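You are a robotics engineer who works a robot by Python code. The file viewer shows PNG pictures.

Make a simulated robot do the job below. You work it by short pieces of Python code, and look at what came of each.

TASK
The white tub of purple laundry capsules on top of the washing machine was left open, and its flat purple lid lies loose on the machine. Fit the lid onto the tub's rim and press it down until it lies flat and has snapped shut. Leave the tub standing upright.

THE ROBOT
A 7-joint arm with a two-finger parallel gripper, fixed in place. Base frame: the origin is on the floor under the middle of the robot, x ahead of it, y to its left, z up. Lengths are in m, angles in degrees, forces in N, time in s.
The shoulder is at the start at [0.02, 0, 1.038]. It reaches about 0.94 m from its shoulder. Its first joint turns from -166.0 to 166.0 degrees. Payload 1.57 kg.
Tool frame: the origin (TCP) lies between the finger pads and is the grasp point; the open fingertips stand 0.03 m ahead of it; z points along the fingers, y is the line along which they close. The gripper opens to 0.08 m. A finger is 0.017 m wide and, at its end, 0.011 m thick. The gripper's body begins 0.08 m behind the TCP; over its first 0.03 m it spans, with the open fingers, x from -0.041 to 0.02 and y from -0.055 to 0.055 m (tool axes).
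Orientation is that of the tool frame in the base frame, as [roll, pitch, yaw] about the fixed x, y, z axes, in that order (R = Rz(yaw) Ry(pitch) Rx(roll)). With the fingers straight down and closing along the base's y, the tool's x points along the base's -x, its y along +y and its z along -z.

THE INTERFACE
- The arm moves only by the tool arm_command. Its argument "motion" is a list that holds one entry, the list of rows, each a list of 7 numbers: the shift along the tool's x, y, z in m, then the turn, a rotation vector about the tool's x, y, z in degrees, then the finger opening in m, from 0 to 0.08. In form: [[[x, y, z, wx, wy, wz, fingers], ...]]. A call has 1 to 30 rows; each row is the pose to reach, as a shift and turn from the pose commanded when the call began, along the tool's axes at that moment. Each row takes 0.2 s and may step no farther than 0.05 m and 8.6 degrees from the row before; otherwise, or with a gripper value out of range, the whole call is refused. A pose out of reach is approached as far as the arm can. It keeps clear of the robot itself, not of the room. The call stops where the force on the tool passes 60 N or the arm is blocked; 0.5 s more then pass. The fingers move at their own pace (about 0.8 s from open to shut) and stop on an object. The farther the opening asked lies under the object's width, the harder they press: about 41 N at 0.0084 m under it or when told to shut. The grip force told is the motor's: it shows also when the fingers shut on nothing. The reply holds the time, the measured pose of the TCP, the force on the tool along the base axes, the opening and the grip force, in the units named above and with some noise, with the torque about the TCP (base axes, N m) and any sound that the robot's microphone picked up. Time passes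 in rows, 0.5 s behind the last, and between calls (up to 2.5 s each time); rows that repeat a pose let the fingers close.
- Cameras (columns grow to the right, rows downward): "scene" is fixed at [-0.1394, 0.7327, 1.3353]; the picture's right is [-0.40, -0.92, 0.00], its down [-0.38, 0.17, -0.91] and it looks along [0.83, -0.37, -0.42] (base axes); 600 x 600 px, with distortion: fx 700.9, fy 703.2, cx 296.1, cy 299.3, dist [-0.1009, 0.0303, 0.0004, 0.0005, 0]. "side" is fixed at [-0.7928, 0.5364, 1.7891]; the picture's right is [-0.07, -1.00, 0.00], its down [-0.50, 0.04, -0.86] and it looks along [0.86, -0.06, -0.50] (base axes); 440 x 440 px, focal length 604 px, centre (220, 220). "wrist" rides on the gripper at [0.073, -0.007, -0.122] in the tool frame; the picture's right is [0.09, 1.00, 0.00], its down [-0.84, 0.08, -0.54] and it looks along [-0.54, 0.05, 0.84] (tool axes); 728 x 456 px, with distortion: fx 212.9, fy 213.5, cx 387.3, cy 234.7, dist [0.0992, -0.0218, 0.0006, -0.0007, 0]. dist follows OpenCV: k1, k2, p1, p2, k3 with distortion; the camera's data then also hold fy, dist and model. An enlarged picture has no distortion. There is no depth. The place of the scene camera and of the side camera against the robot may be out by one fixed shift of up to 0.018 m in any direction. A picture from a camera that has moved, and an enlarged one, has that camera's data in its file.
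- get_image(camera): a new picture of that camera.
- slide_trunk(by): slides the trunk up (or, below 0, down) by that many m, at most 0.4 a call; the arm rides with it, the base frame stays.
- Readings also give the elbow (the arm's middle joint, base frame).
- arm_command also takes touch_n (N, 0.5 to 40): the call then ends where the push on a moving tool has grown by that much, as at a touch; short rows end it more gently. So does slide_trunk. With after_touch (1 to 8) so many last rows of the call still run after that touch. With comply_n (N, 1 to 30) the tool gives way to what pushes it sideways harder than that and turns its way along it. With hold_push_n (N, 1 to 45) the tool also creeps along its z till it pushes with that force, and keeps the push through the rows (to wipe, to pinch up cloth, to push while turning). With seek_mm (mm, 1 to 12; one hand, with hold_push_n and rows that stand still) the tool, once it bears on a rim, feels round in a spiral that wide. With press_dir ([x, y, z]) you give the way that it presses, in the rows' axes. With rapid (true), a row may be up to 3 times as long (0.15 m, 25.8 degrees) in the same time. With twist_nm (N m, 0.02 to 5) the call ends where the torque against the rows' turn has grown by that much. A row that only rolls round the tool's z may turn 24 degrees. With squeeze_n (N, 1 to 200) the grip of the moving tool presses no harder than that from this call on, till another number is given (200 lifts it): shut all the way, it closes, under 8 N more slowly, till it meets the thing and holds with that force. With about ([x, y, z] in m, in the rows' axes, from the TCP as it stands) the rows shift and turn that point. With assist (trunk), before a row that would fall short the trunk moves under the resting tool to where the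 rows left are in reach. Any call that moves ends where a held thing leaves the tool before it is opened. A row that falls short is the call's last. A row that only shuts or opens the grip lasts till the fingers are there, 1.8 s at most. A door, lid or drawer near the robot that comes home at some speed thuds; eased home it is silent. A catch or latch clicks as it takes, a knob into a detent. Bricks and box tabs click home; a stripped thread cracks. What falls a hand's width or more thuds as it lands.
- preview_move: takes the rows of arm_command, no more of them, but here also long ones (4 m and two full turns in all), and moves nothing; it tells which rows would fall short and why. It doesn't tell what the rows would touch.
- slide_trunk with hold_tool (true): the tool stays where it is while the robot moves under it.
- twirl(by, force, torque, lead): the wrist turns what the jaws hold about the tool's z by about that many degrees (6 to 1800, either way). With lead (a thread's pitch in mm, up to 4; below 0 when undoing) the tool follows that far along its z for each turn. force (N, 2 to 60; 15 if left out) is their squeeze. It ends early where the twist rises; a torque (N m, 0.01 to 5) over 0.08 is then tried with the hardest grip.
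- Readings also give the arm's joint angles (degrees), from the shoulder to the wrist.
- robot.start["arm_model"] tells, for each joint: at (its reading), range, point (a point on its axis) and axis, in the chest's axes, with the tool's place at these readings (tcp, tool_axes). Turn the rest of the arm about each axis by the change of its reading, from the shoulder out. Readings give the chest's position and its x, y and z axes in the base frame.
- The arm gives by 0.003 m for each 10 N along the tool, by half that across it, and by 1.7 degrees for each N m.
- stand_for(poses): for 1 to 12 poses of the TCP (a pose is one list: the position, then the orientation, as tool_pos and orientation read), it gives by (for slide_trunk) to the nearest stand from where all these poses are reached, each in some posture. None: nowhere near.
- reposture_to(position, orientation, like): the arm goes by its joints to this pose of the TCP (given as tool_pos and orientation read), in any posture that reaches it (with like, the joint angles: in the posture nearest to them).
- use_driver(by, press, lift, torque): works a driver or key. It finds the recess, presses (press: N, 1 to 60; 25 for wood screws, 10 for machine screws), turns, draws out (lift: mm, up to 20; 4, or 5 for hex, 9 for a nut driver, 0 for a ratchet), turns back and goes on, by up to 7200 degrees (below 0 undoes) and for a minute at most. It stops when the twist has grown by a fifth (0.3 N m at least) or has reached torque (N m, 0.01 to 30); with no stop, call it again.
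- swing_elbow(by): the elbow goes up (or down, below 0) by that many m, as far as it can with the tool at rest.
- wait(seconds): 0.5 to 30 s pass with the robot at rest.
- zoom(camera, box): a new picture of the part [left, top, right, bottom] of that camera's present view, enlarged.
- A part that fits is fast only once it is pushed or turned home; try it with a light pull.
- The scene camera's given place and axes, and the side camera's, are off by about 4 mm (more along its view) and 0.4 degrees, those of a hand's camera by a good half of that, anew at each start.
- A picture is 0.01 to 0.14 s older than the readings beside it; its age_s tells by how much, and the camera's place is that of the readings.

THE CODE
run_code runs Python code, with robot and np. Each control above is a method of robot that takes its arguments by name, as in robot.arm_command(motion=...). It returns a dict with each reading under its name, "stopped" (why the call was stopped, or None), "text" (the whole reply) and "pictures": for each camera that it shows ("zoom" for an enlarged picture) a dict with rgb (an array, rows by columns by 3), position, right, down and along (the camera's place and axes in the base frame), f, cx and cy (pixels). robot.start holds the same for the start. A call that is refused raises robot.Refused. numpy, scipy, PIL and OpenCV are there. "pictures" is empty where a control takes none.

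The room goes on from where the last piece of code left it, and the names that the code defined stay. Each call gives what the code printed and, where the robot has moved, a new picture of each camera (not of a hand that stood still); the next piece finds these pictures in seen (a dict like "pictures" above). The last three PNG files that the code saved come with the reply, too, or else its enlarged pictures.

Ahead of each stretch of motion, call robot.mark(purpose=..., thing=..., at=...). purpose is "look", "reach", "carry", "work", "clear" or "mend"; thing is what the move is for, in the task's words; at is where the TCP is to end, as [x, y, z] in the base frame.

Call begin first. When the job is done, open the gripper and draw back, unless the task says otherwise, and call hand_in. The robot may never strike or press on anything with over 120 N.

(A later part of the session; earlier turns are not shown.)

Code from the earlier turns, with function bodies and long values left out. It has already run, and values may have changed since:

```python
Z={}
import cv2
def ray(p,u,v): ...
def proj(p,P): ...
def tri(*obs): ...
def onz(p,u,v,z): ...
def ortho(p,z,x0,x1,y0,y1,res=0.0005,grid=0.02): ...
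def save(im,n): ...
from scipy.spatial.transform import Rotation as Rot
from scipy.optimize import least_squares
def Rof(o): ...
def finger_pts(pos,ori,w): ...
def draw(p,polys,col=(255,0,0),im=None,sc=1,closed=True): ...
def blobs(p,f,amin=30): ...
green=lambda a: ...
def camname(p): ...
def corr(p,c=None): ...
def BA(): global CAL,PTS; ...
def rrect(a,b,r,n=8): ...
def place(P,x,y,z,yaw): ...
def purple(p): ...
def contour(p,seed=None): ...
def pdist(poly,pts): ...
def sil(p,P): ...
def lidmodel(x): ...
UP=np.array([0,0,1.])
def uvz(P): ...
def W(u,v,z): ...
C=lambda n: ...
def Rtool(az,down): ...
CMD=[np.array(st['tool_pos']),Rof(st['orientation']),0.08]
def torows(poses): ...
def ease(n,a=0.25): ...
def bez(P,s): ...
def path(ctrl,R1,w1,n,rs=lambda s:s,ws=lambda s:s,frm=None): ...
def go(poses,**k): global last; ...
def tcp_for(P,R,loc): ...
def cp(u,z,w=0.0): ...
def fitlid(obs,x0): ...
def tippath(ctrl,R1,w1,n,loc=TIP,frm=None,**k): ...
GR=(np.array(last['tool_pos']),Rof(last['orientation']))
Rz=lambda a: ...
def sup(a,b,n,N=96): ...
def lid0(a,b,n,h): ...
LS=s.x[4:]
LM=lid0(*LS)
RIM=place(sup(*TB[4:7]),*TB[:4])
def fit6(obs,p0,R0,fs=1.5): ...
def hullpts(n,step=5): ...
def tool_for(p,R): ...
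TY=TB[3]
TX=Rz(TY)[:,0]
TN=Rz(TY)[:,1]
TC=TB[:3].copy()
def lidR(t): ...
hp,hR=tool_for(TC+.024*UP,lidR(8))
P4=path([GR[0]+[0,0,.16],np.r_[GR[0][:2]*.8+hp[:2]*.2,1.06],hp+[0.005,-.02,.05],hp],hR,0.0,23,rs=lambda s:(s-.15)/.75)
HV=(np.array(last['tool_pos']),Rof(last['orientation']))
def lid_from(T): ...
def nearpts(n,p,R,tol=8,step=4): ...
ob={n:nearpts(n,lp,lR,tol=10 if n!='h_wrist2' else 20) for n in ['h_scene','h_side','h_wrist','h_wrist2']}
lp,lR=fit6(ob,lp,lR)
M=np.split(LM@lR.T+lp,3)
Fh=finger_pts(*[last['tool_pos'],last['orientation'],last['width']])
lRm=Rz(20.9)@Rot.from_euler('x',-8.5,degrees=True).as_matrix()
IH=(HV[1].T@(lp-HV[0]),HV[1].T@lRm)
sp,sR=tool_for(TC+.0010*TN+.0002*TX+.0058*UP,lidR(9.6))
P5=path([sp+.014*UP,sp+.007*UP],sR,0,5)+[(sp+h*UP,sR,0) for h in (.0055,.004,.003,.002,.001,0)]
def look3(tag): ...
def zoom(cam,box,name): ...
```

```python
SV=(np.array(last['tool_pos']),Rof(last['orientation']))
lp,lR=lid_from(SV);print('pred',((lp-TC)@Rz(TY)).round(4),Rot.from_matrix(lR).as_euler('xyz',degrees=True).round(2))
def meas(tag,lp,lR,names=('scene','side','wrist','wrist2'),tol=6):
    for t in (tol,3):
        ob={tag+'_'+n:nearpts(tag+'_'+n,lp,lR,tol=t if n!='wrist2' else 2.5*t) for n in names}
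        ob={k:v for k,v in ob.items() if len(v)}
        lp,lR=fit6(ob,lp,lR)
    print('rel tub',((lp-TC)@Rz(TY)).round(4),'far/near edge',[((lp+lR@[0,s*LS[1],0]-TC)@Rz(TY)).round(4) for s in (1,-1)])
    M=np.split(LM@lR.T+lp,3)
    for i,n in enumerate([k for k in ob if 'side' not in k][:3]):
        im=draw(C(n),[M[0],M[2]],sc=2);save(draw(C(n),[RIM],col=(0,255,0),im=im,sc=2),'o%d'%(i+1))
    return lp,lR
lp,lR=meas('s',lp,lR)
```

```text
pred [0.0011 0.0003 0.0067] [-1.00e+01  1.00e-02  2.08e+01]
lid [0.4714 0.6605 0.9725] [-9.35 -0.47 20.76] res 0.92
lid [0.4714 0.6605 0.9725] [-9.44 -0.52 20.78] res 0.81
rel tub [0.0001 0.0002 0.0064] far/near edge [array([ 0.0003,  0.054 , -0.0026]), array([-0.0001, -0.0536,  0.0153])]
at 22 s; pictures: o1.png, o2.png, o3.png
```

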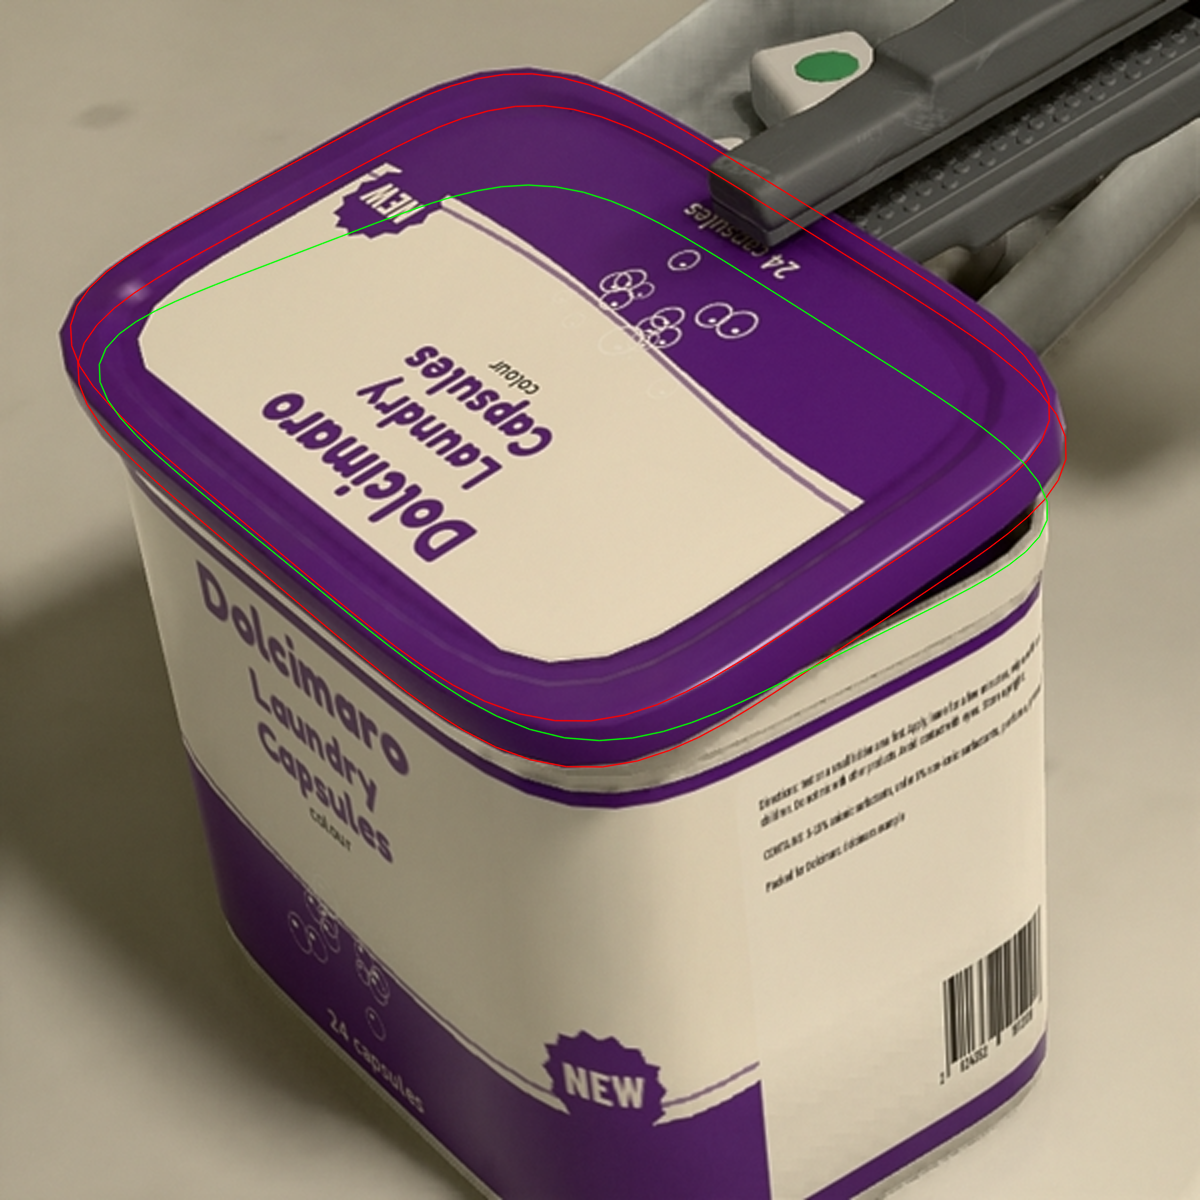

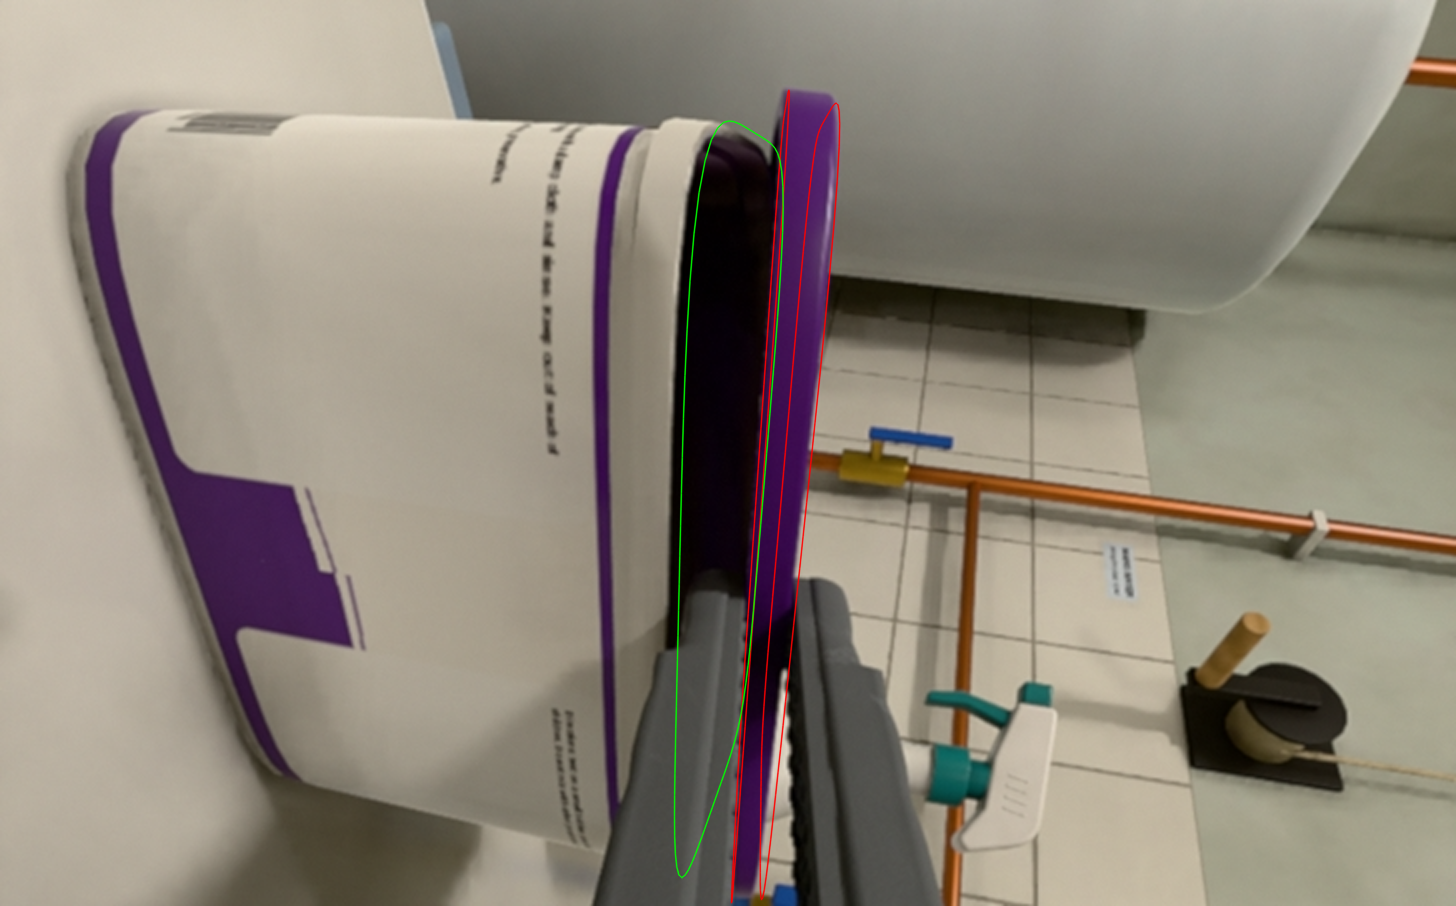

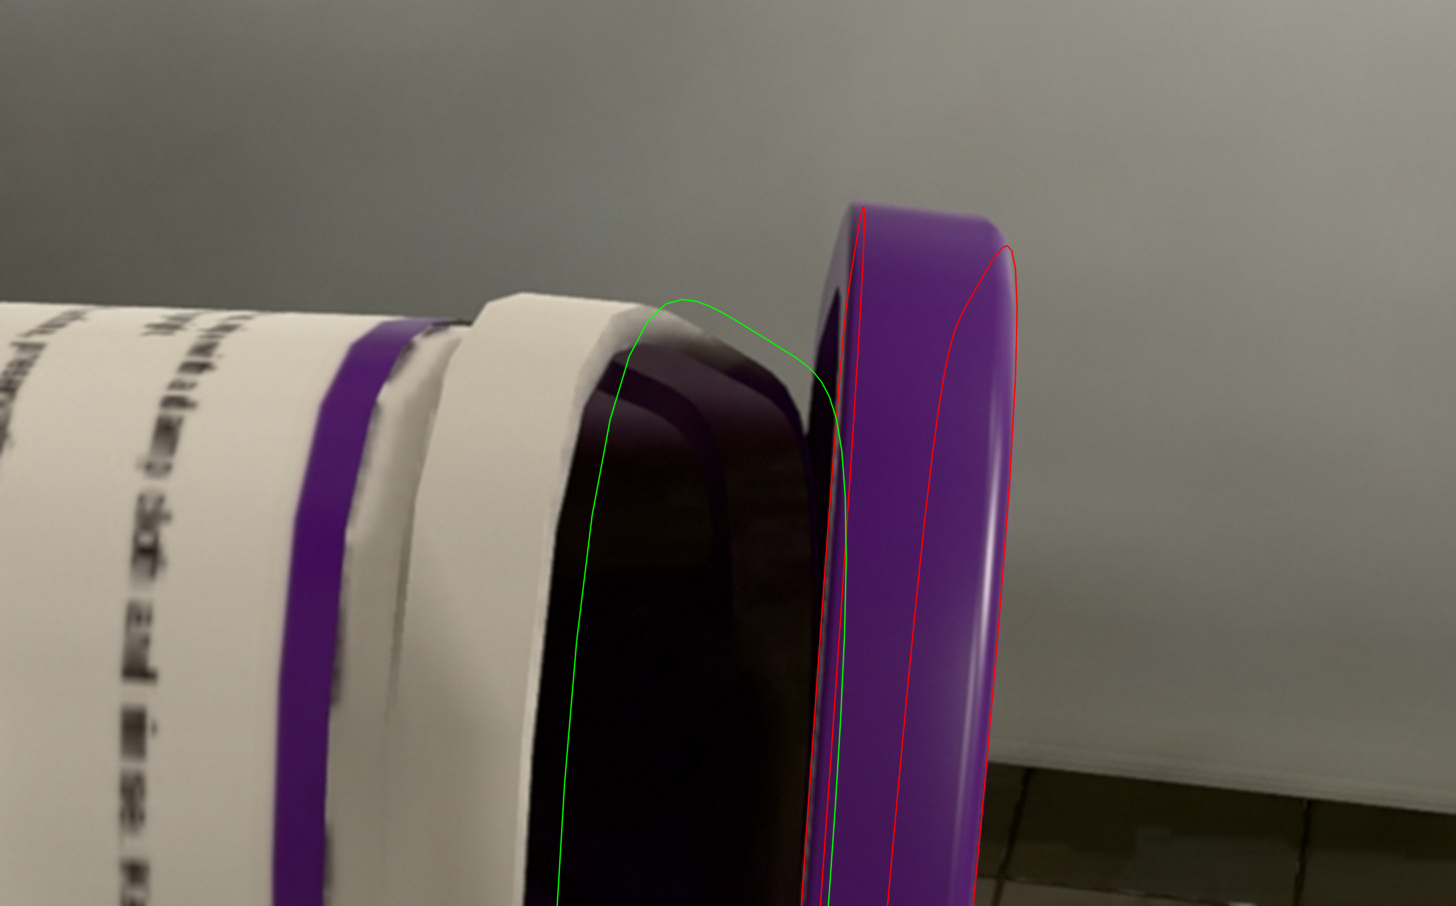

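```python
for n,T in (('h_wrist',HV),('s_wrist',SV),('s_wrist2',SV),('g_wrist',GR)):
    print(n,(T[1].T@(Z[n]['position']-T[0])).round(4),(T[1].T@Z[n]['along']).round(4),Z[n]['position'])
rp={'s_wrist2':[(640,303),(690,320),(750,355),(785,385),(803,425),(600,335),(570,400),(548,520),(525,750),(518,890)],'s_wrist':[(681,200),(674,350),(668,550)]}
rp={k:(np.array(v)+.5)/2 for k,v in rp.items()}
def shifted(n,d): q=C(n);q['position']=q['position']+d;return q
s=least_squares(lambda d:np.concatenate([pdist(proj(shifted(n,d),RIM),rp[n]) for n in rp]+[d/.001]),np.zeros(3),x_scale=.001)
print(s.x.round(4),s.fun.round(1))
for n in rp: Z[n]=dict(Z[n],position=Z[n]['position']+s.x)
lp,lR=meas('s',lp+s.x,lR,tol=8)
```

```text
h_wrist [ 0.0728 -0.0059 -0.12  ] [-0.5409  0.0491  0.8397] [0.4684 0.4554 1.0141]
s_wrist [ 0.0738 -0.0075 -0.12  ] [-0.5403  0.0493  0.84  ] [0.4683 0.4589 1.0003]
s_wrist2 [ 0.0738 -0.0075 -0.12  ] [-0.5403  0.0493  0.84  ] [0.4683 0.4589 1.0003]
g_wrist [ 0.0735 -0.0073 -0.1207] [-0.5403  0.0505  0.84  ] [0.4219 0.3099 0.8467]
[-0.0001 -0.0008  0.0025] [ 0.7  0.4 -0.3 -1.5 -1.3 -0.3  1.4 -0.3 -0.5 -1.2  0.7 -1.4 -0.6 -0.1
 -0.8  2.5]
lid [0.4706 0.6608 0.9734] [-1.043e+01 -1.000e-02  2.091e+01] res 0.57
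lid [0.4706 0.6608 0.9734] [-10.42  -0.    20.93] res 0.55
rel tub [-0.0006  0.0007  0.0072] far/near edge [array([-0.0006,  0.0544, -0.0026]), array([-0.0005, -0.053 ,  0.0171])]
at 22 s; pictures: o1.png, o2.png, o3.png
```

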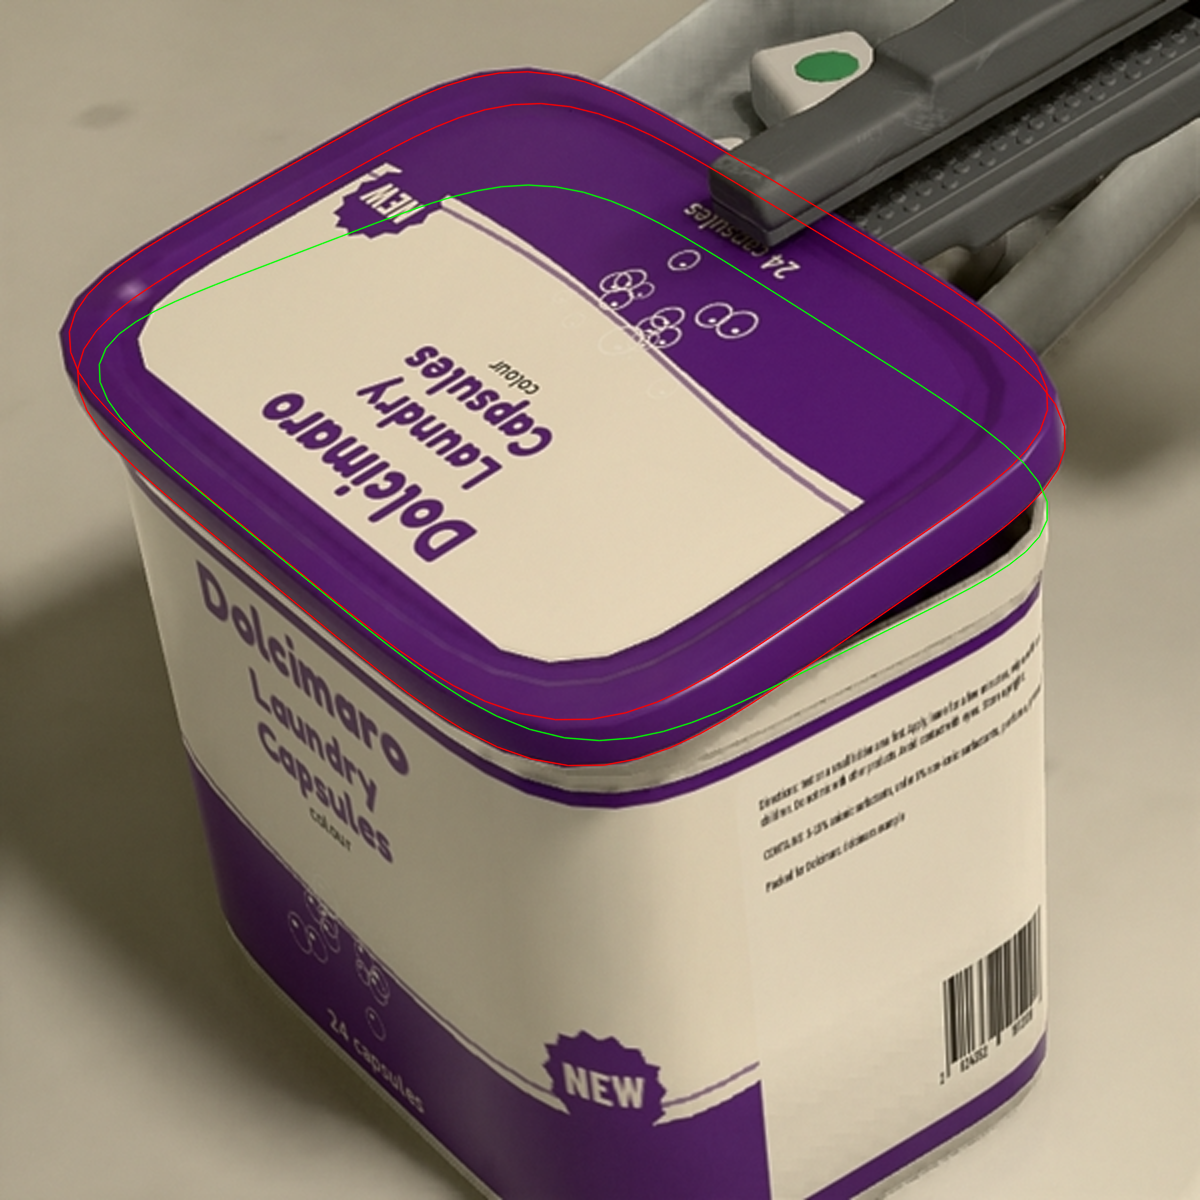

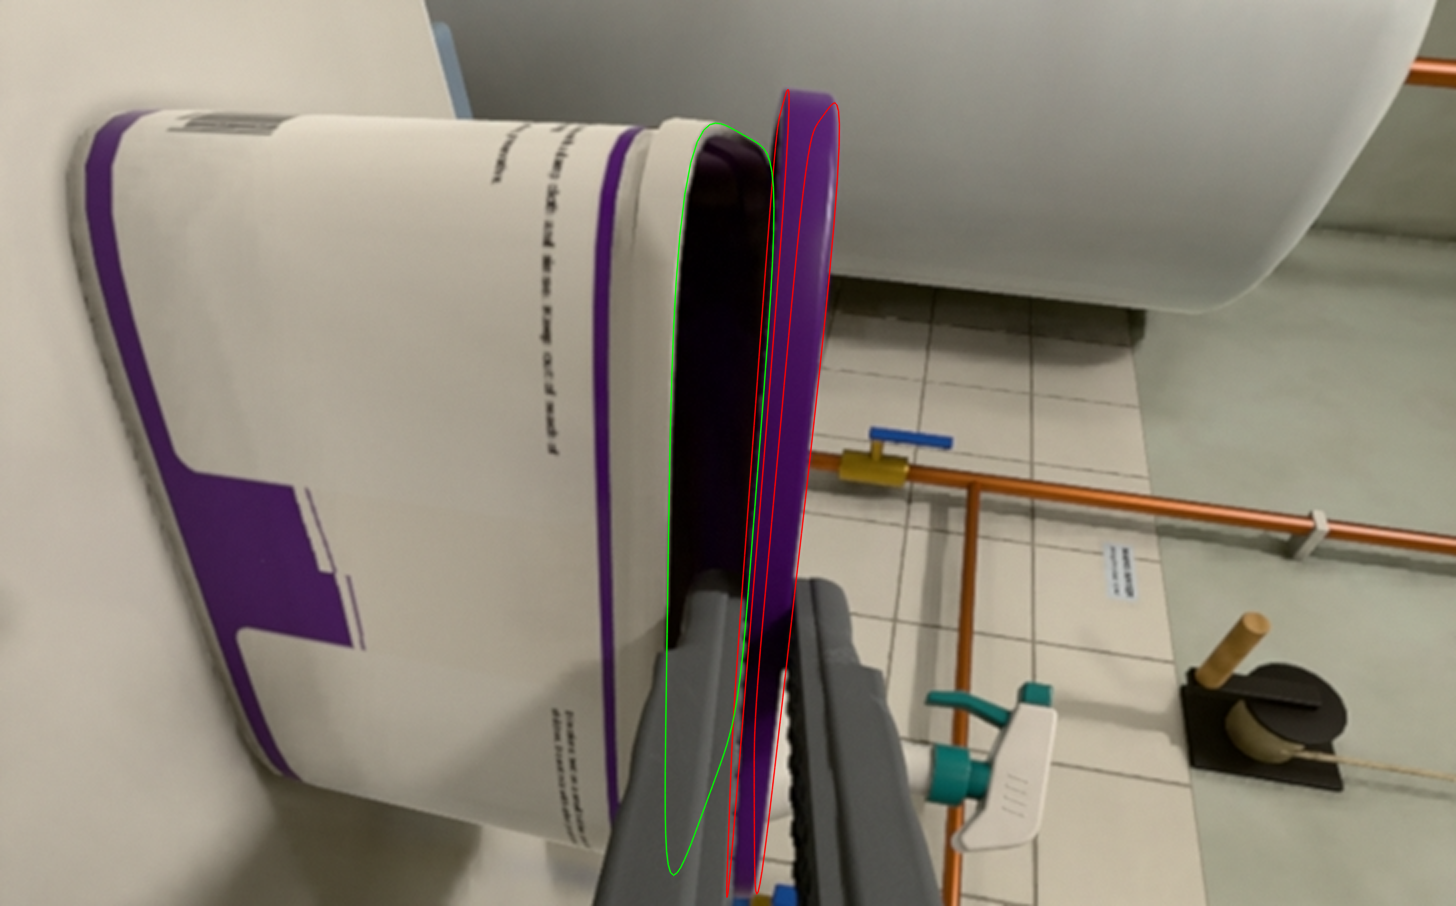

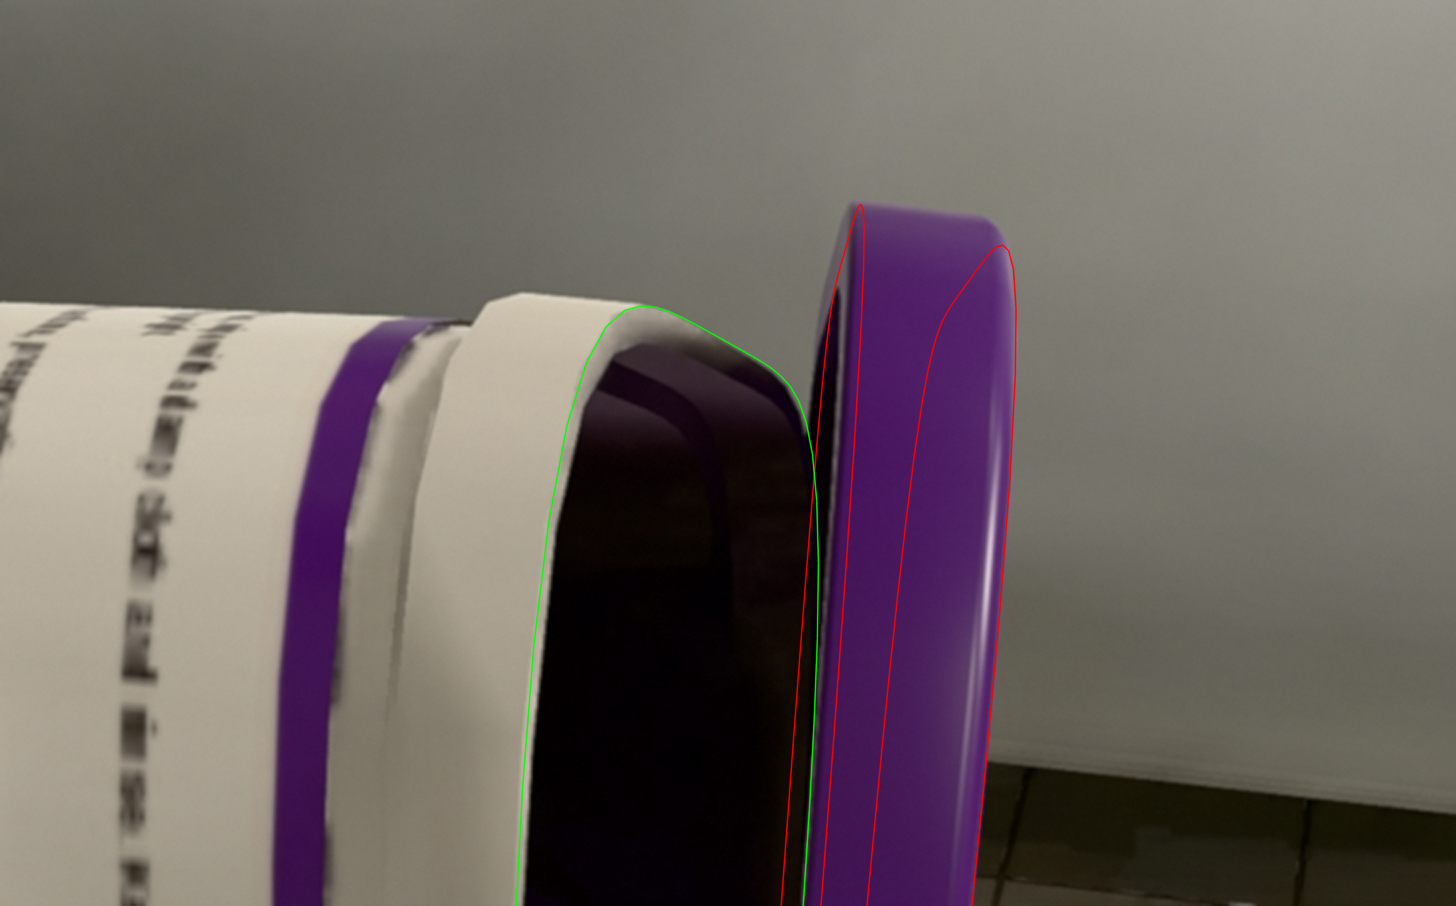

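```python
b0=CMD[0].copy()
def back(d,w=.0145): return (b0-d*TN+min(d,.012)/12*UP,sR,w)
robot.mark(purpose='clear',thing='flat purple lid',at=back(.03)[0].tolist())
r=go([back(0),back(.001),back(.003),back(.005),back(.007)])
look3('r')
lp,lR=meas('r',lp-[0,0,.003],lidR(9),tol=10)
```

```text
time: 23.2
tool_pos: [0.4983, 0.5919, 0.9876]
orientation: [99.3, -0.1, -159.4]
force: [0.4, 0.7, 0.1]
moment: [0.0, -0.01, -0.01]
width: 0.0146
grasp_force: 0.1
joint angles: [-18.7, 72.4, 41.7, 49.5, -131.1, -58.1, 162.1]
elbow: [0.3449, 0.1365, 1.1205]
joints allow a turn about the tool's z of: [10.0, -340.0]
trunk travel left (down, up): [-0.053, 0.062]
chest position: [0.0002, -0.0007, 1.0379]
chest axes: [[1.0, 0.0, 0.0], [0.0, 1.0, 0.0], [0.0, 0.0, 1.0]]
lid [0.4722 0.6601 0.9692] [-10.13  -0.13  21.1 ] res 0.75
lid [0.4722 0.66   0.9693] [-10.05  -0.11  21.26] res 0.66
rel tub [ 0.0006 -0.0006  0.0031] far/near edge [array([ 0.0003,  0.0532, -0.0064]), array([ 0.001 , -0.0543,  0.0127])]
at 23 s; pictures: scene, wrist, side, o1.png, o2.png, o3.png
```

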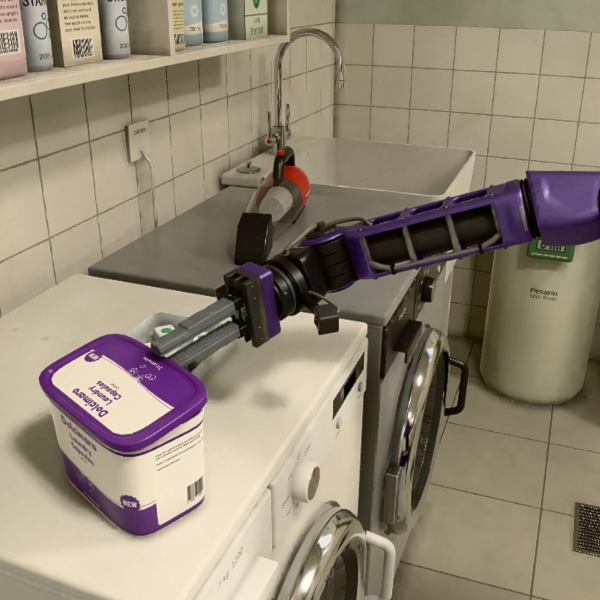

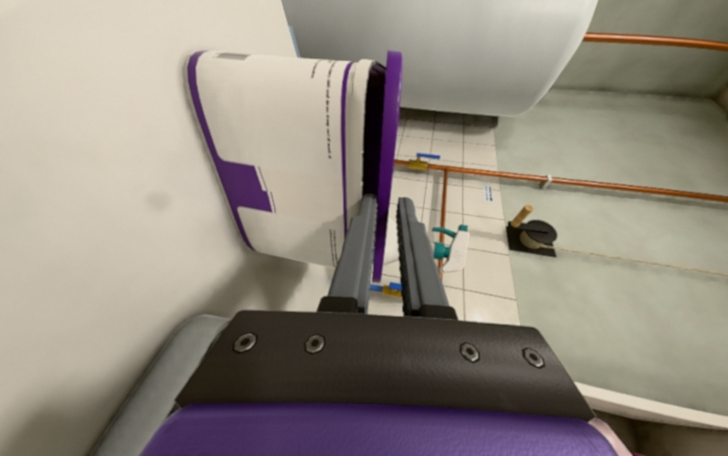

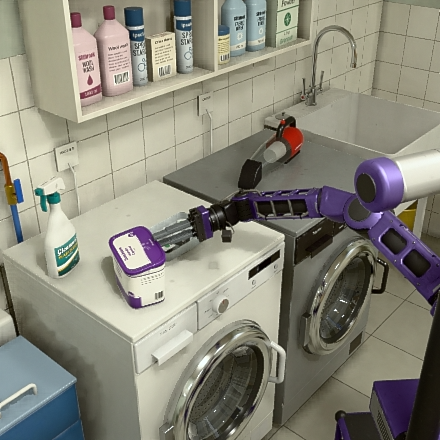

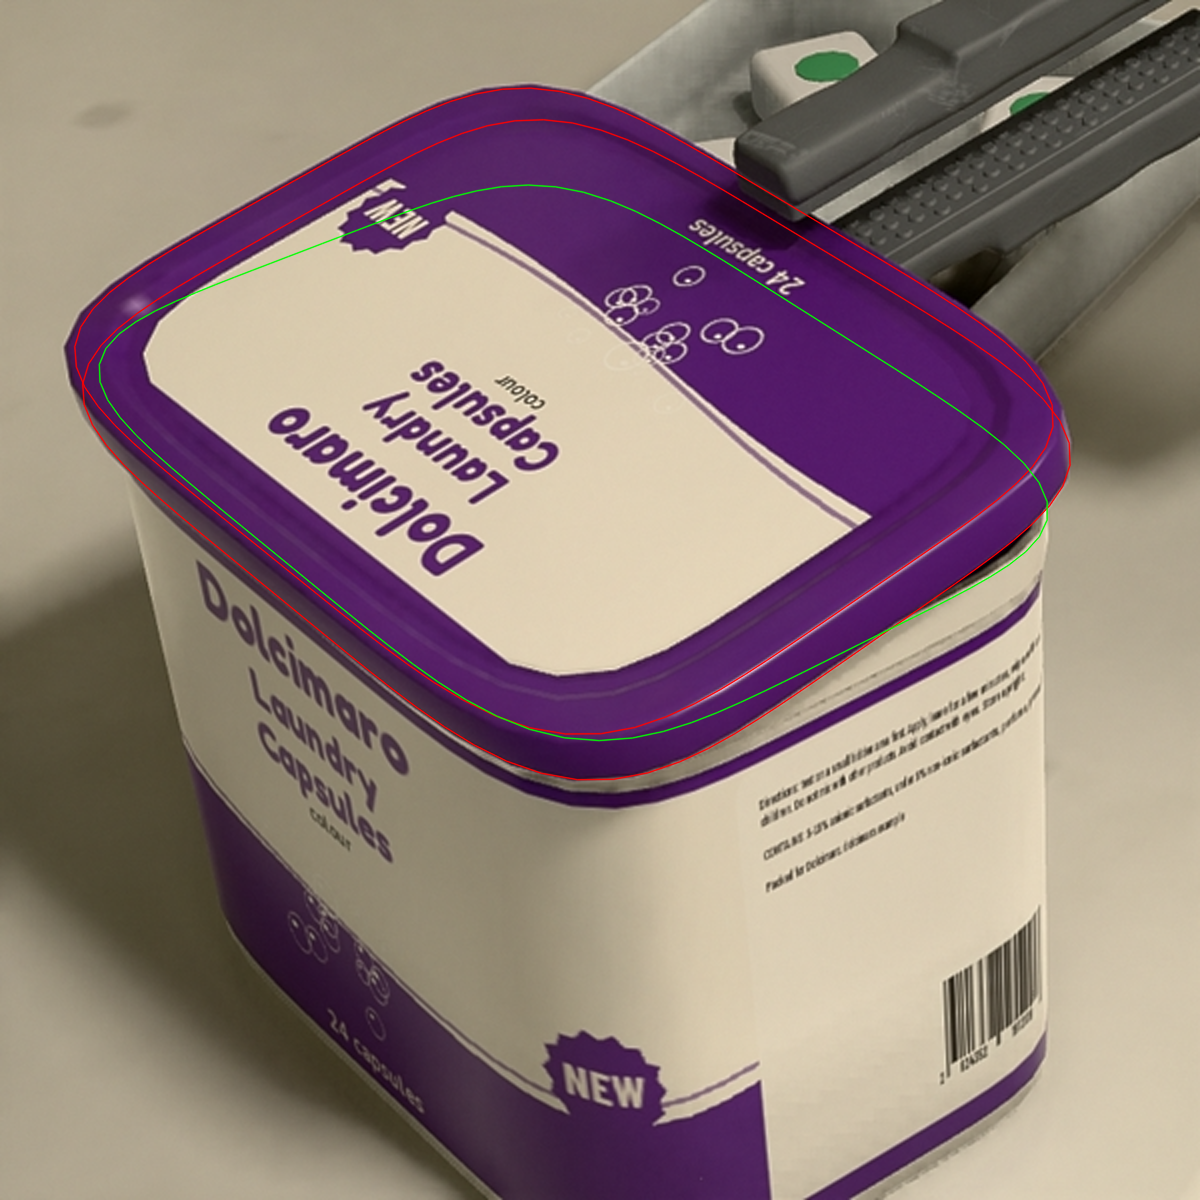

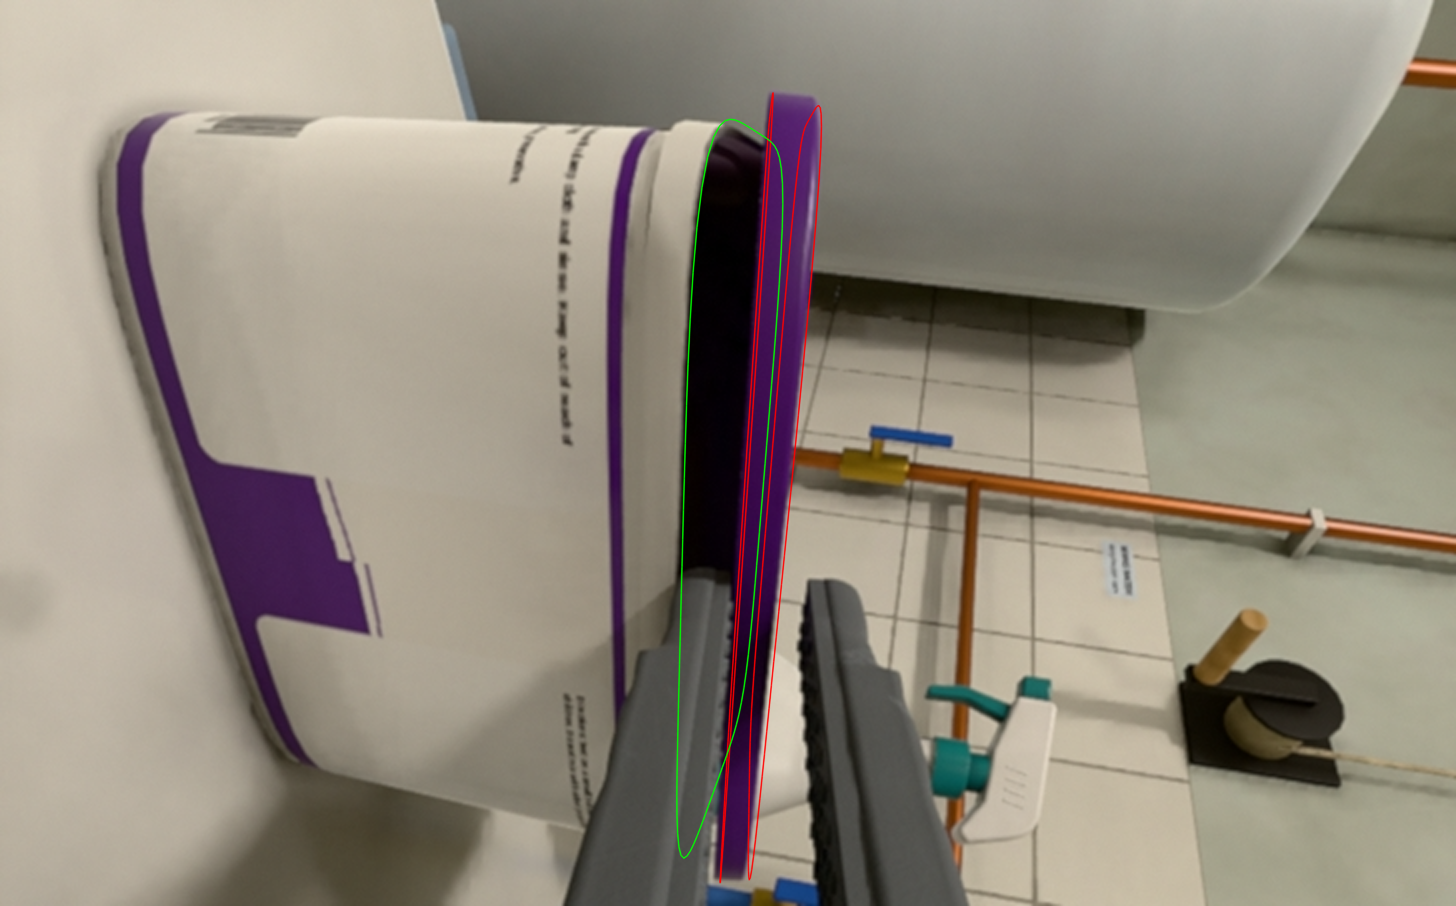

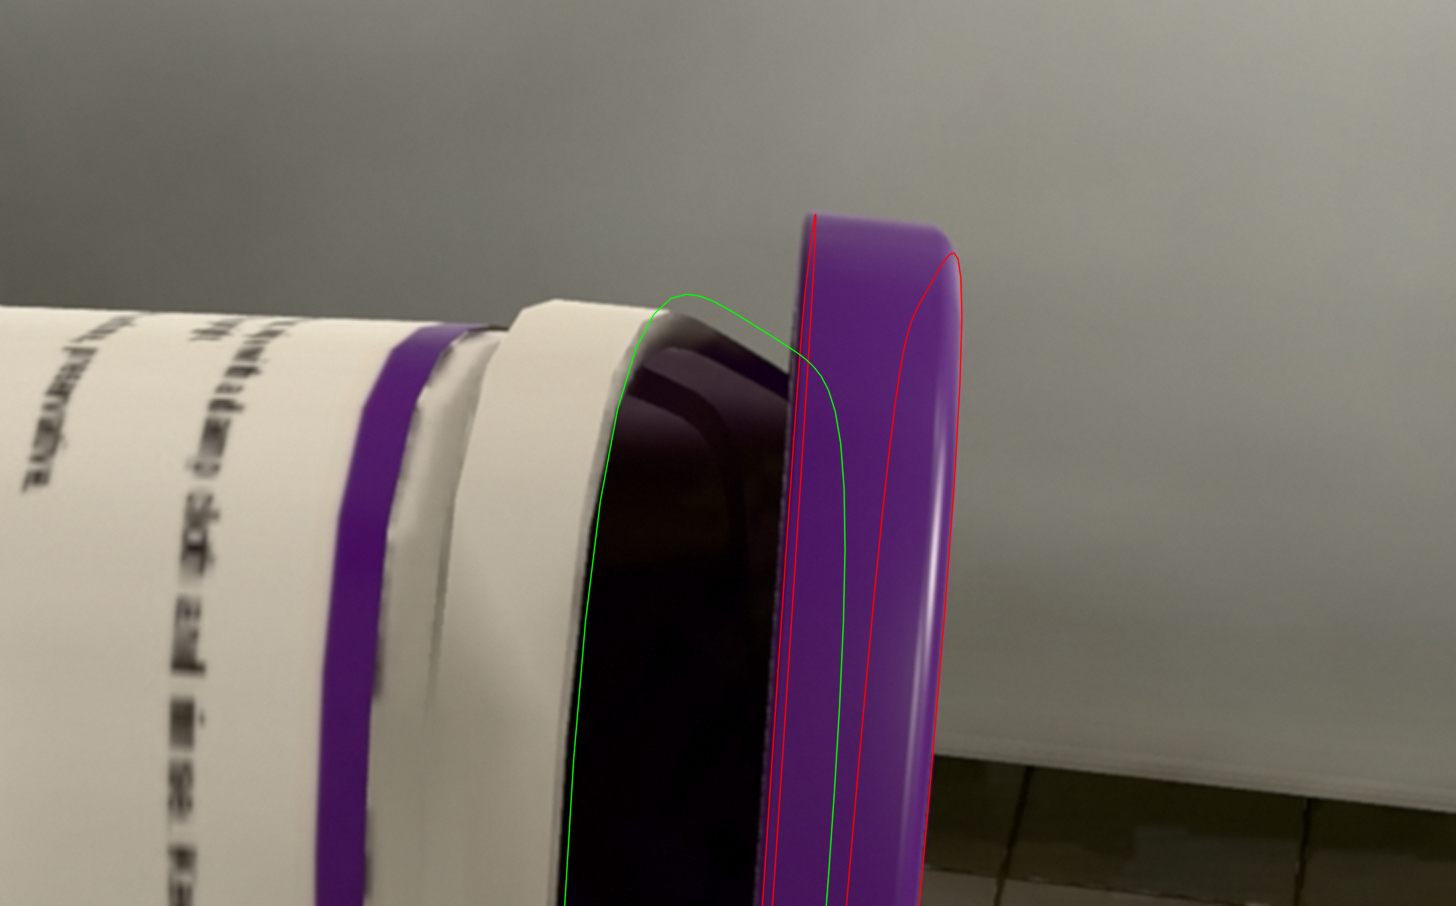

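```python
r=go([back(d) for d in (.009,.0115,.014,.0165,.020,.025,.030)])
look3('d')
lp,lR=meas('d',TC-[0,0,.005],lidR(0),tol=10)
```

```text
time: 25.0
tool_pos: [0.505, 0.5714, 0.9899]
orientation: [99.3, -0.1, -159.4]
force: [-0.8, -0.1, 0.4]
moment: [-0.02, 0.0, 0.02]
width: 0.0146
grasp_force: 0.1
joint angles: [-16.2, 71.2, 41.3, 52.1, -130.4, -59.2, 160.9]
elbow: [0.3475, 0.1214, 1.1258]
joints allow a turn about the tool's z of: [10.0, -340.0]
trunk travel left (down, up): [-0.053, 0.062]
chest position: [0.0002, -0.0007, 1.0379]
chest axes: [[1.0, 0.0, 0.0], [0.0, 1.0, 0.0], [0.0, 0.0, 1.0]]
lid [0.4711 0.6603 0.9617] [-1.09 -0.58 21.08] res 2.12
lid [0.4712 0.6605 0.9617] [-1.14 -0.55 21.11] res 0.89
rel tub [-0.0001  0.0002 -0.0045] far/near edge [array([-0.0003,  0.0548, -0.0056]), array([ 0.0001, -0.0543, -0.0034])]
at 25 s; pictures: scene, wrist, side, o1.png, o2.png, o3.png
```

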